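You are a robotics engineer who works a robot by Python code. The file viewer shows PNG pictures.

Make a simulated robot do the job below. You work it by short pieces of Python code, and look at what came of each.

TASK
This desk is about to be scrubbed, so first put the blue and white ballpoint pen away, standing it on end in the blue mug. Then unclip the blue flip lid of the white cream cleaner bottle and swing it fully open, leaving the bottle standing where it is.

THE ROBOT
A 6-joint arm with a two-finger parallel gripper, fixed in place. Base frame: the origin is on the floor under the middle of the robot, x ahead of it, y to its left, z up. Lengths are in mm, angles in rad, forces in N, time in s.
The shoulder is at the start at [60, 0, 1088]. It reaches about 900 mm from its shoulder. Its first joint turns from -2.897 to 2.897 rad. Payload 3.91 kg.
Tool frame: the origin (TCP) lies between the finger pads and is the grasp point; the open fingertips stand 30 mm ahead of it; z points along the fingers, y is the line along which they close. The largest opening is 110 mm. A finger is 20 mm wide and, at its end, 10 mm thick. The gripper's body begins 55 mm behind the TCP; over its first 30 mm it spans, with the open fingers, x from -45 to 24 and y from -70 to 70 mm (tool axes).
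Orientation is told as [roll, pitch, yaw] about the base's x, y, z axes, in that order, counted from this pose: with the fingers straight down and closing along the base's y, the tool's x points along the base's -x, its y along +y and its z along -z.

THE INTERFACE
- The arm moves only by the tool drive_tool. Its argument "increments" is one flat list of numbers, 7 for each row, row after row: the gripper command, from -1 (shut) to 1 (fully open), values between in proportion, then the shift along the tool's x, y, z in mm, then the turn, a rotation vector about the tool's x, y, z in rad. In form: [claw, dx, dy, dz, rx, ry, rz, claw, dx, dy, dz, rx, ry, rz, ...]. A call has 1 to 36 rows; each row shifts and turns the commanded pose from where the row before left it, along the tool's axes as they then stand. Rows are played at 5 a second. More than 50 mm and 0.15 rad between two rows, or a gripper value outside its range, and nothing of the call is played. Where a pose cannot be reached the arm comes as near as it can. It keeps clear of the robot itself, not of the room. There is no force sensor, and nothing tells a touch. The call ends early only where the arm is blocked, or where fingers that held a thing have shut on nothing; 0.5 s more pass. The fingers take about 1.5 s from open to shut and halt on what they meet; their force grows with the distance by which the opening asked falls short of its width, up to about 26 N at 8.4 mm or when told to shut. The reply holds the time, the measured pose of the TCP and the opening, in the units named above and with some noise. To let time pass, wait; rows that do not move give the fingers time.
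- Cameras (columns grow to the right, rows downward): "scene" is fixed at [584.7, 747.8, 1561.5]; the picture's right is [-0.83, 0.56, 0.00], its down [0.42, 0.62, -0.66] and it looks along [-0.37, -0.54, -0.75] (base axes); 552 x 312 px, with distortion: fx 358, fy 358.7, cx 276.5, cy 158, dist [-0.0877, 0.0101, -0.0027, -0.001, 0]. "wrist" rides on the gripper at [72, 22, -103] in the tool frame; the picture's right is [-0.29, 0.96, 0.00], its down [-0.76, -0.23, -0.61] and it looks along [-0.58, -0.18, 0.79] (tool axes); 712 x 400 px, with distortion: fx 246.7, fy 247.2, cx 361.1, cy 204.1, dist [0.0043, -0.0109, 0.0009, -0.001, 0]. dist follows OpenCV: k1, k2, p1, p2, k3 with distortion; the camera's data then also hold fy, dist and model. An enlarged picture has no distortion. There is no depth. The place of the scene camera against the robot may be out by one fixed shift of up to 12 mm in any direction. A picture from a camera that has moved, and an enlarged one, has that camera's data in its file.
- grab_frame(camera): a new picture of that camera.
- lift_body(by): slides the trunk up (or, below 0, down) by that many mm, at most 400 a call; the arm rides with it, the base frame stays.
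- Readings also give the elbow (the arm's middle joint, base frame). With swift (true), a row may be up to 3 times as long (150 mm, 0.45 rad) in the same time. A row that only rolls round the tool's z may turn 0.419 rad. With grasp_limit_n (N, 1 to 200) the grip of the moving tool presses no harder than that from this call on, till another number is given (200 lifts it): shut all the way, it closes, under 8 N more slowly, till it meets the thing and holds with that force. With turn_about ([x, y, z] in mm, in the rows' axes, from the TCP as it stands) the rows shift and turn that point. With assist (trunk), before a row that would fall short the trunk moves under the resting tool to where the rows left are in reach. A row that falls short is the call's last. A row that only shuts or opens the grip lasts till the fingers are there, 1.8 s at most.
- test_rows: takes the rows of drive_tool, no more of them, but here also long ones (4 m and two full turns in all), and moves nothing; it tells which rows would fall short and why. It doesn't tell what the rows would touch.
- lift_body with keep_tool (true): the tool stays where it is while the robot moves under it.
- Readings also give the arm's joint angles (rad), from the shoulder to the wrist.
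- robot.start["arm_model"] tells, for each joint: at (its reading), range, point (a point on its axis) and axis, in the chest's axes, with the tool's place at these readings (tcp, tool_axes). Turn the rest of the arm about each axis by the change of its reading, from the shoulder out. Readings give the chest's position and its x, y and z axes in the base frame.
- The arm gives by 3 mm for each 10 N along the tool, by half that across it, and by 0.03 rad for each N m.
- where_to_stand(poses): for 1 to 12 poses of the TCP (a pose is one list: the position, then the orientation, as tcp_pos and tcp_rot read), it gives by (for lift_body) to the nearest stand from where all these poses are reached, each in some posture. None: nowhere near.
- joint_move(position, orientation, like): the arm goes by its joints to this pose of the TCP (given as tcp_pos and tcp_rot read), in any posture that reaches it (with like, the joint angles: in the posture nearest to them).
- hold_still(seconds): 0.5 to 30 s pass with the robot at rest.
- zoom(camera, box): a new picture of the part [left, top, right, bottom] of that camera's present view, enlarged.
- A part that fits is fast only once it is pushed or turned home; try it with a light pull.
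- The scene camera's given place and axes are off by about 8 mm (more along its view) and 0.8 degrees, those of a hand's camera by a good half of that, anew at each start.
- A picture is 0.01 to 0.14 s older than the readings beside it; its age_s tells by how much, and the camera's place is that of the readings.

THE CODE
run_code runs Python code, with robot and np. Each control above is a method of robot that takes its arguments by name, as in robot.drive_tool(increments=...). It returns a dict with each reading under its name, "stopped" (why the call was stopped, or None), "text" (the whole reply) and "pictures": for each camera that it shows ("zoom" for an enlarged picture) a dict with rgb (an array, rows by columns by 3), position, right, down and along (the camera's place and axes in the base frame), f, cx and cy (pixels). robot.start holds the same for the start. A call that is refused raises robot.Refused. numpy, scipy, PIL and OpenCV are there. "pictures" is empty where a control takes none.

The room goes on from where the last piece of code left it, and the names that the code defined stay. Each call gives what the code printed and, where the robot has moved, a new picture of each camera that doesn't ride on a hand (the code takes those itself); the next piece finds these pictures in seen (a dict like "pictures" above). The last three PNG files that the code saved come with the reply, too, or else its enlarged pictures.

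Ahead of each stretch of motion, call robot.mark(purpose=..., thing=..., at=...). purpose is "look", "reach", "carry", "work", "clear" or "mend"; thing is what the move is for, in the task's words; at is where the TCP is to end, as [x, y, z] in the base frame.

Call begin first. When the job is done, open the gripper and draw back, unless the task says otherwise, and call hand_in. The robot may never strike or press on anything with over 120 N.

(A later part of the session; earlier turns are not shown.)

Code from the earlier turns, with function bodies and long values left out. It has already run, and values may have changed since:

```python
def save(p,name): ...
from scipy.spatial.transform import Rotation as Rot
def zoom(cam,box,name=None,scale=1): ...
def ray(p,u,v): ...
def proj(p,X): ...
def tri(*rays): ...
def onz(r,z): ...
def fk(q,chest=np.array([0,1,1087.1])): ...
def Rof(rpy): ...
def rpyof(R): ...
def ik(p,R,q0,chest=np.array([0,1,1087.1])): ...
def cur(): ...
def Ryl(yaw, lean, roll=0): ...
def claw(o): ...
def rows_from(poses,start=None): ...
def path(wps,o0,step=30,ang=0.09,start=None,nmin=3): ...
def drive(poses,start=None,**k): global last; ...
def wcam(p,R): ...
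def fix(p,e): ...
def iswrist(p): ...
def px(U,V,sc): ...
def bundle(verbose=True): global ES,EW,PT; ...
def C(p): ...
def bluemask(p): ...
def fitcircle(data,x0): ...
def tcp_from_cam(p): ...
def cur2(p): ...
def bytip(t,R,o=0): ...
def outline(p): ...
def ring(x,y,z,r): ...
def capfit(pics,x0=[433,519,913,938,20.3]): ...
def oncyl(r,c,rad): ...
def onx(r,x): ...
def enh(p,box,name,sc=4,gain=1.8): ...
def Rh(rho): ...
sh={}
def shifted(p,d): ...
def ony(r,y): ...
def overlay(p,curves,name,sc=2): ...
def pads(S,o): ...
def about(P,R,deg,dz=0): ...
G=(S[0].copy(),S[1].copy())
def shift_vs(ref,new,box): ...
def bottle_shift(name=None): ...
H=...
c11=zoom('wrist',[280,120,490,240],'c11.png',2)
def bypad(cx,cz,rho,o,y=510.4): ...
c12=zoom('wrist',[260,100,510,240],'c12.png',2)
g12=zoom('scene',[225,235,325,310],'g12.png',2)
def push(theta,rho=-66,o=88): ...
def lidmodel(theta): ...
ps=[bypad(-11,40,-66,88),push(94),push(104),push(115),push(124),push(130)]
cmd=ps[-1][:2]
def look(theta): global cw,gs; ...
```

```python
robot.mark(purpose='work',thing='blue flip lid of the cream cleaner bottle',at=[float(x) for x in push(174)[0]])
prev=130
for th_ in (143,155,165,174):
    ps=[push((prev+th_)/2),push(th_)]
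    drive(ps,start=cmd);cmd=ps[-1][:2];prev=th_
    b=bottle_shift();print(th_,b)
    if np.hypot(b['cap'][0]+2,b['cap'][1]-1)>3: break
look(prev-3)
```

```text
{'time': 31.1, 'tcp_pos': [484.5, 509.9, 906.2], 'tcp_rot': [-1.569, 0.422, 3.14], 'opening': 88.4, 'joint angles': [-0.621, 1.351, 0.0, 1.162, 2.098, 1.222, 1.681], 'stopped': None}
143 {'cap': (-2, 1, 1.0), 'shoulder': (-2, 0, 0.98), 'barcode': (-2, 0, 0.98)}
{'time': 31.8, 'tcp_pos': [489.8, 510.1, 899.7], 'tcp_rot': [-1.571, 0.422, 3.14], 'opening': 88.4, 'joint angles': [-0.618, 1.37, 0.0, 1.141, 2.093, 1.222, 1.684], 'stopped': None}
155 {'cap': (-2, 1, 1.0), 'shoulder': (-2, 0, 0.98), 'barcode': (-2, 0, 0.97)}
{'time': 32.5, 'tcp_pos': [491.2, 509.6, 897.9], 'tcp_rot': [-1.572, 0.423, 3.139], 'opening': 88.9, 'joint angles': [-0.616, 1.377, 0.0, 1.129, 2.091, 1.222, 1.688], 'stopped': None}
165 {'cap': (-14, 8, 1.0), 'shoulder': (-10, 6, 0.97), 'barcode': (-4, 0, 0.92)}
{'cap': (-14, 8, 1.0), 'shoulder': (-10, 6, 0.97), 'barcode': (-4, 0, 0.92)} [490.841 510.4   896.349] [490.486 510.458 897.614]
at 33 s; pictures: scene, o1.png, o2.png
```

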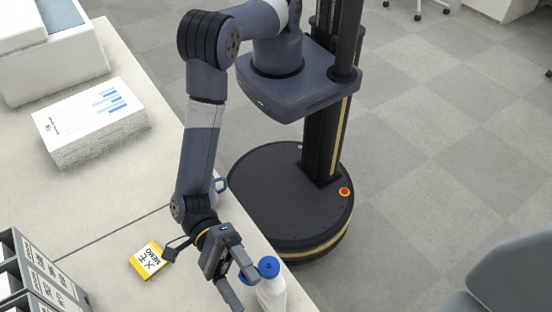

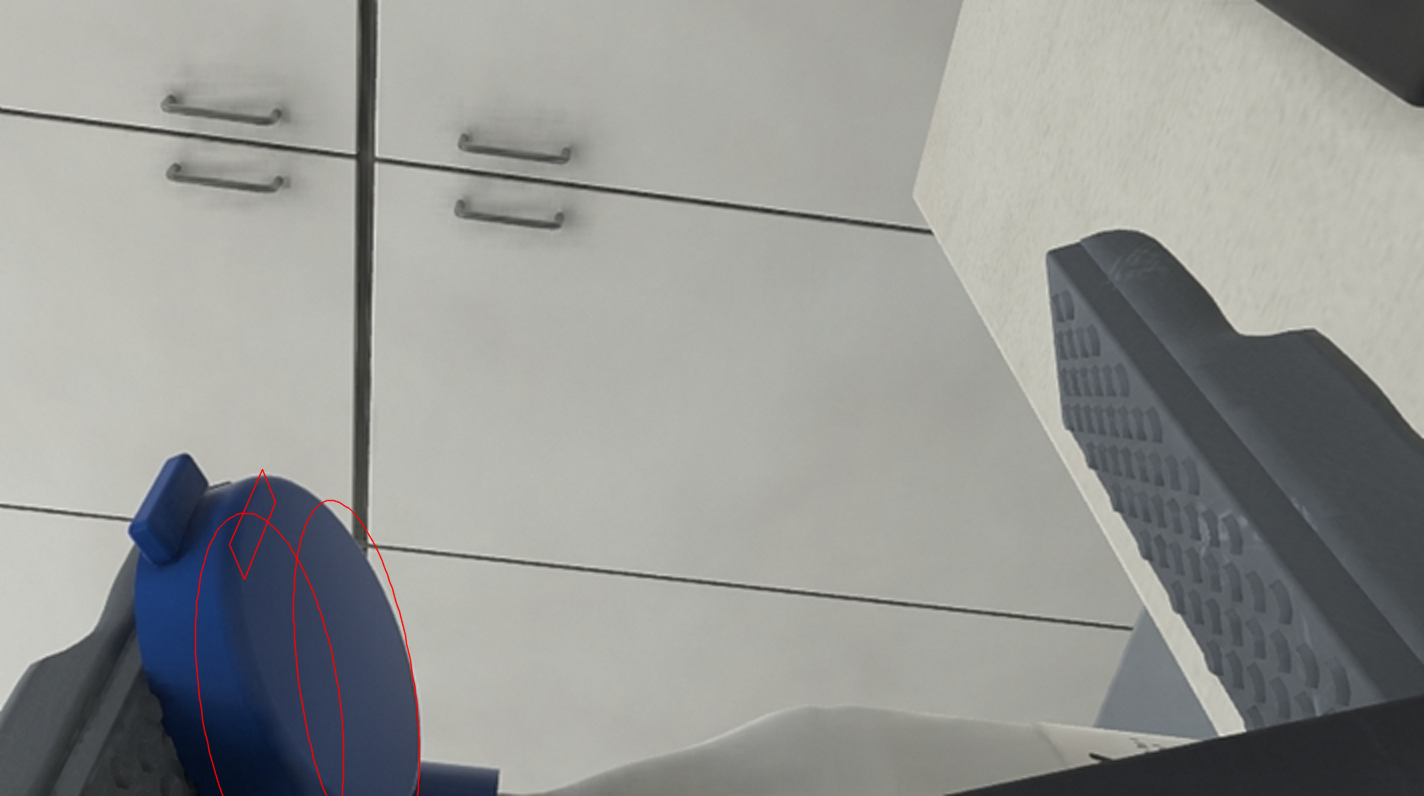

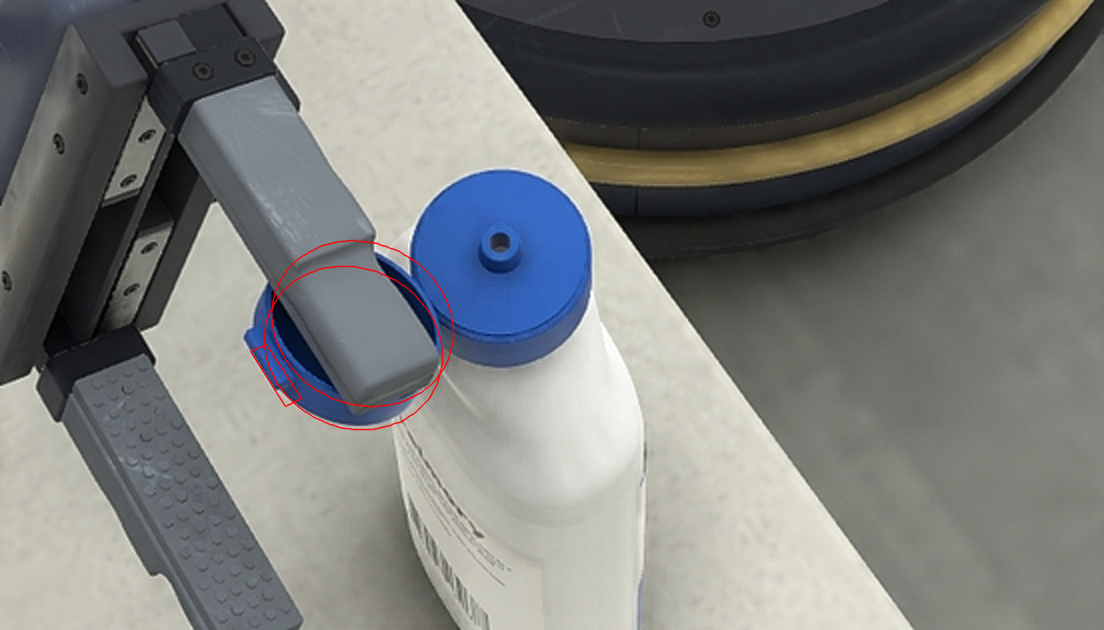

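```python
cz=zoom('wrist',[255,160,385,260],'cz.png',2)
gz=zoom('scene',[235,248,290,285],'gz.png',2)
for n,a,b in [('tab near',(129,527),(245,335)),('tab far',(178,455),(283,389))]:
    X,r_=tri(ray(C(shifted(cw,sh['c7'])),*px(*a,2)),ray(C(shifted(gs,sh['g7'])),*px(*b,2)));print(n,X,r_)
    X=ony(ray(C(shifted(cw,sh['c7'])),*px(*a,2)),513.5 if 'near' in n else 527);print(X)
for n,a,b in [('96 near',(267,500),(383,196)),('96 far',(298,411),(419,252))]:
    print(n,tri(ray(C(shifted(c12,sh['c7'])),*px(*a,2)),ray(C(shifted(g12,sh['g7'])),*px(*b,2))))
for t_ in (130,143,155,165,174): print(t_,push(t_)[0])
```

```text
tab near [491.35  513.051 945.988] [0.12657178266701924, 0.12657178266687874]
[491.196 513.5   946.076]
tab far [490.887 527.193 945.467] [0.3512098456574488, 0.3512098456572226]
[491.382 527.    945.239]
96 near (array([456.29 , 513.131, 968.89 ]), [0.0681963455539425, 0.06819634555400825])
96 far (array([456.827, 527.431, 968.588]), [0.21088677483867949, 0.21088677483882587])
130 [479.326 510.4   910.434]
143 [485.11  510.4   904.997]
155 [489.236 510.4   898.941]
165 [490.841 510.4   896.349]
174 [492.314 510.4   894.131]
at 33 s; pictures: cz.png, gz.png
```

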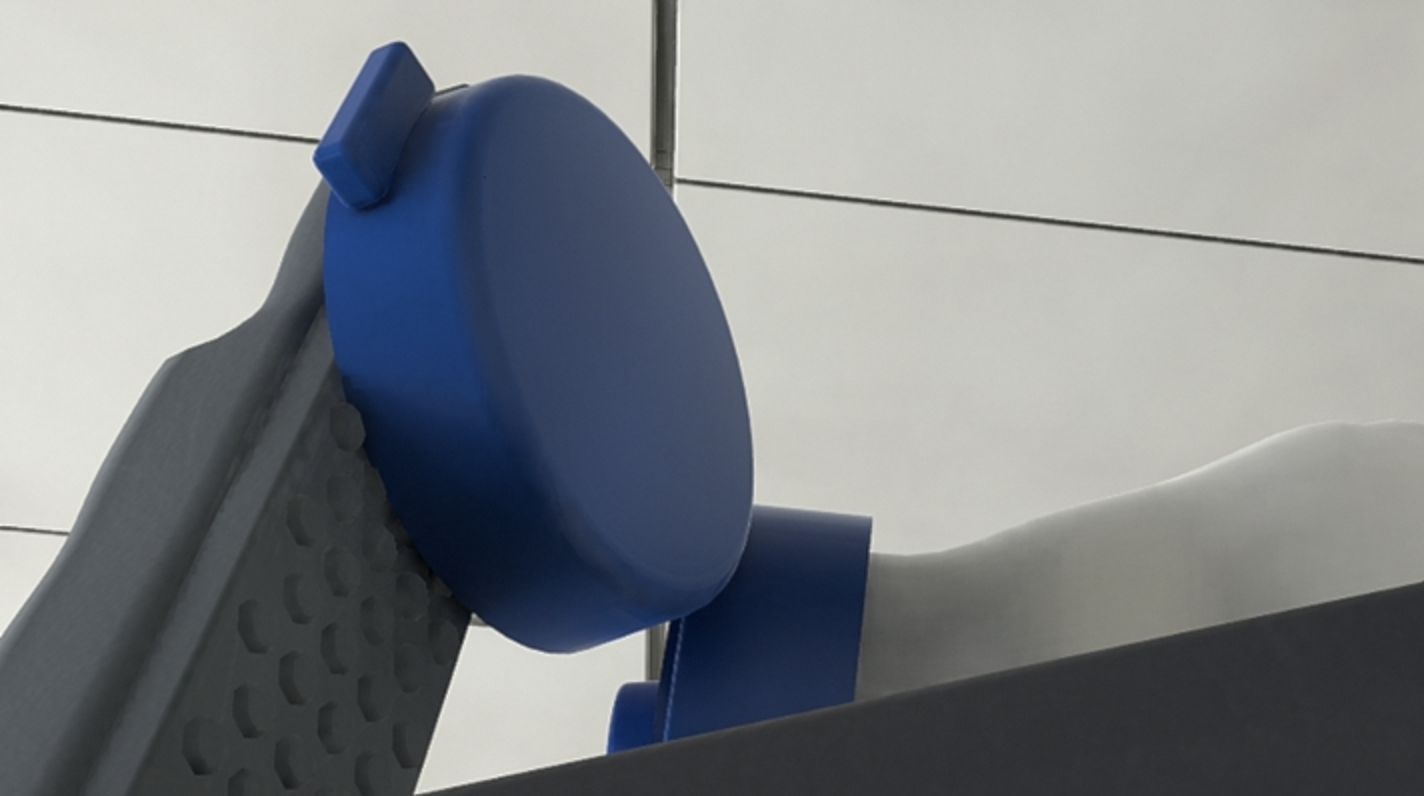

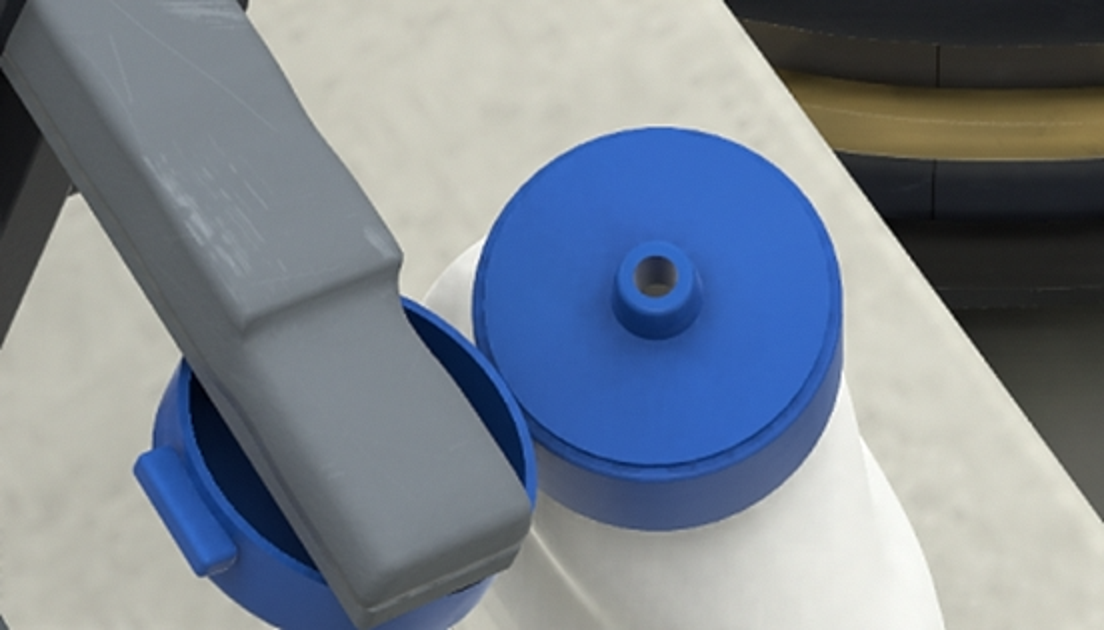

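```python
P,R=cmd;n=R[:,1]
endp=np.array([555,445,965.])
sc=seen['scene'];print(proj(C(sc),[endp-205*R[:,2],endp-100*R[:,2],endp,[400,150,850]]))
ps=[(P-n*1.5,R,88),(P-n*4,R,88)]+path([(P-n*12+[0,-12,2],R,92),([505,462,935],R,102),(endp,R,110)],88,step=28,start=(P-n*4,R))
robot.mark(purpose='clear',thing='blue flip lid of the cream cleaner bottle',at=[float(x) for x in endp])
drive(ps,start=cmd)
ga=zoom('scene',[225,235,325,310],'ga.png',2)
gb=zoom('scene',[160,145,250,220],'gb.png',2)
wf=robot.grab_frame(camera='wrist')['pictures']['wrist'];save(wf,'wf.png')
print(bottle_shift())
```

```text
[[140.364 180.294]
 [161.085 217.879]
 [184.751 259.982]
 [198.693 156.651]]
{'time': 34.9, 'tcp_pos': [555.8, 443.4, 966.5], 'tcp_rot': [-1.569, 0.42, 3.14], 'opening': 109.6, 'joint angles': [-0.449, 1.253, 0.0, 1.122, 1.908, 1.262, 1.862], 'stopped': None}
{'cap': (-2, 1, 1.0), 'shoulder': (-2, 0, 0.97), 'barcode': (-2, 0, 0.99)}
at 35 s; pictures: scene, ga.png, gb.png, wf.png
```

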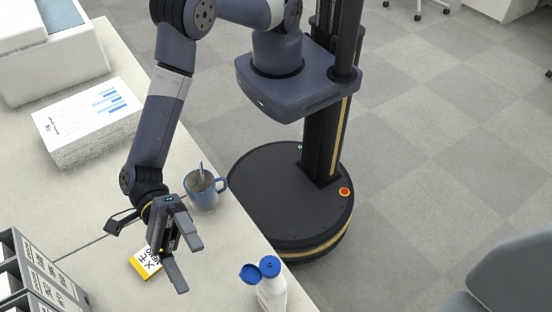

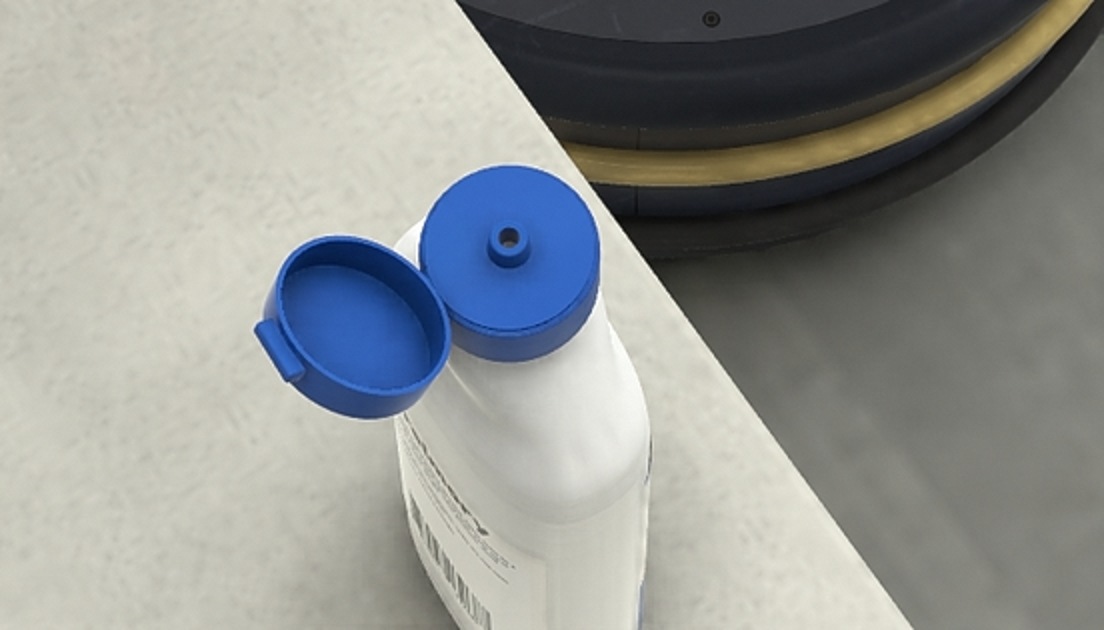

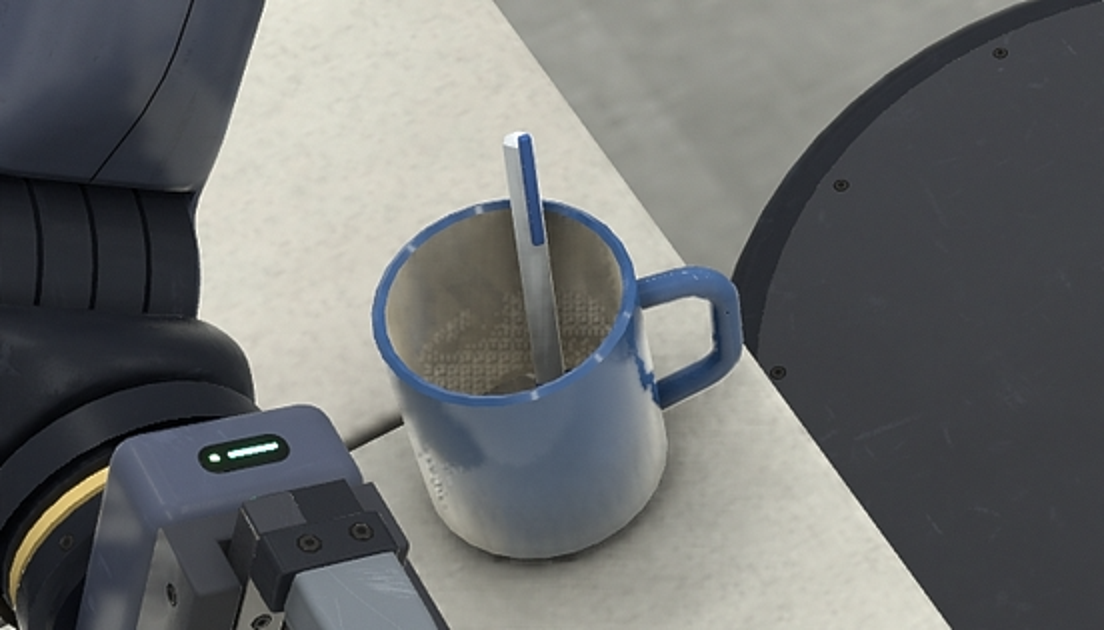

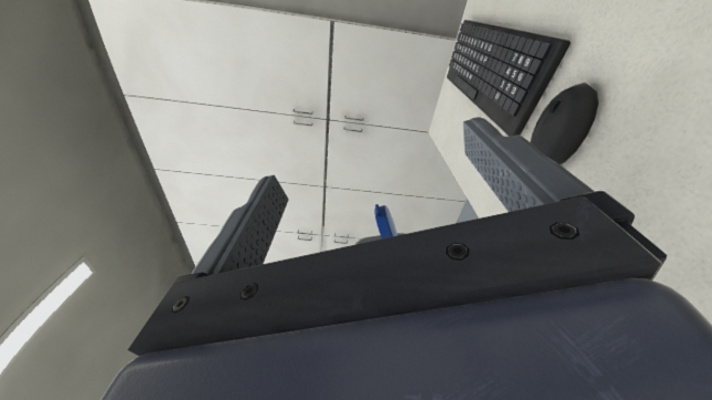

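Request:
hand_in()

```text
Handed in.
```

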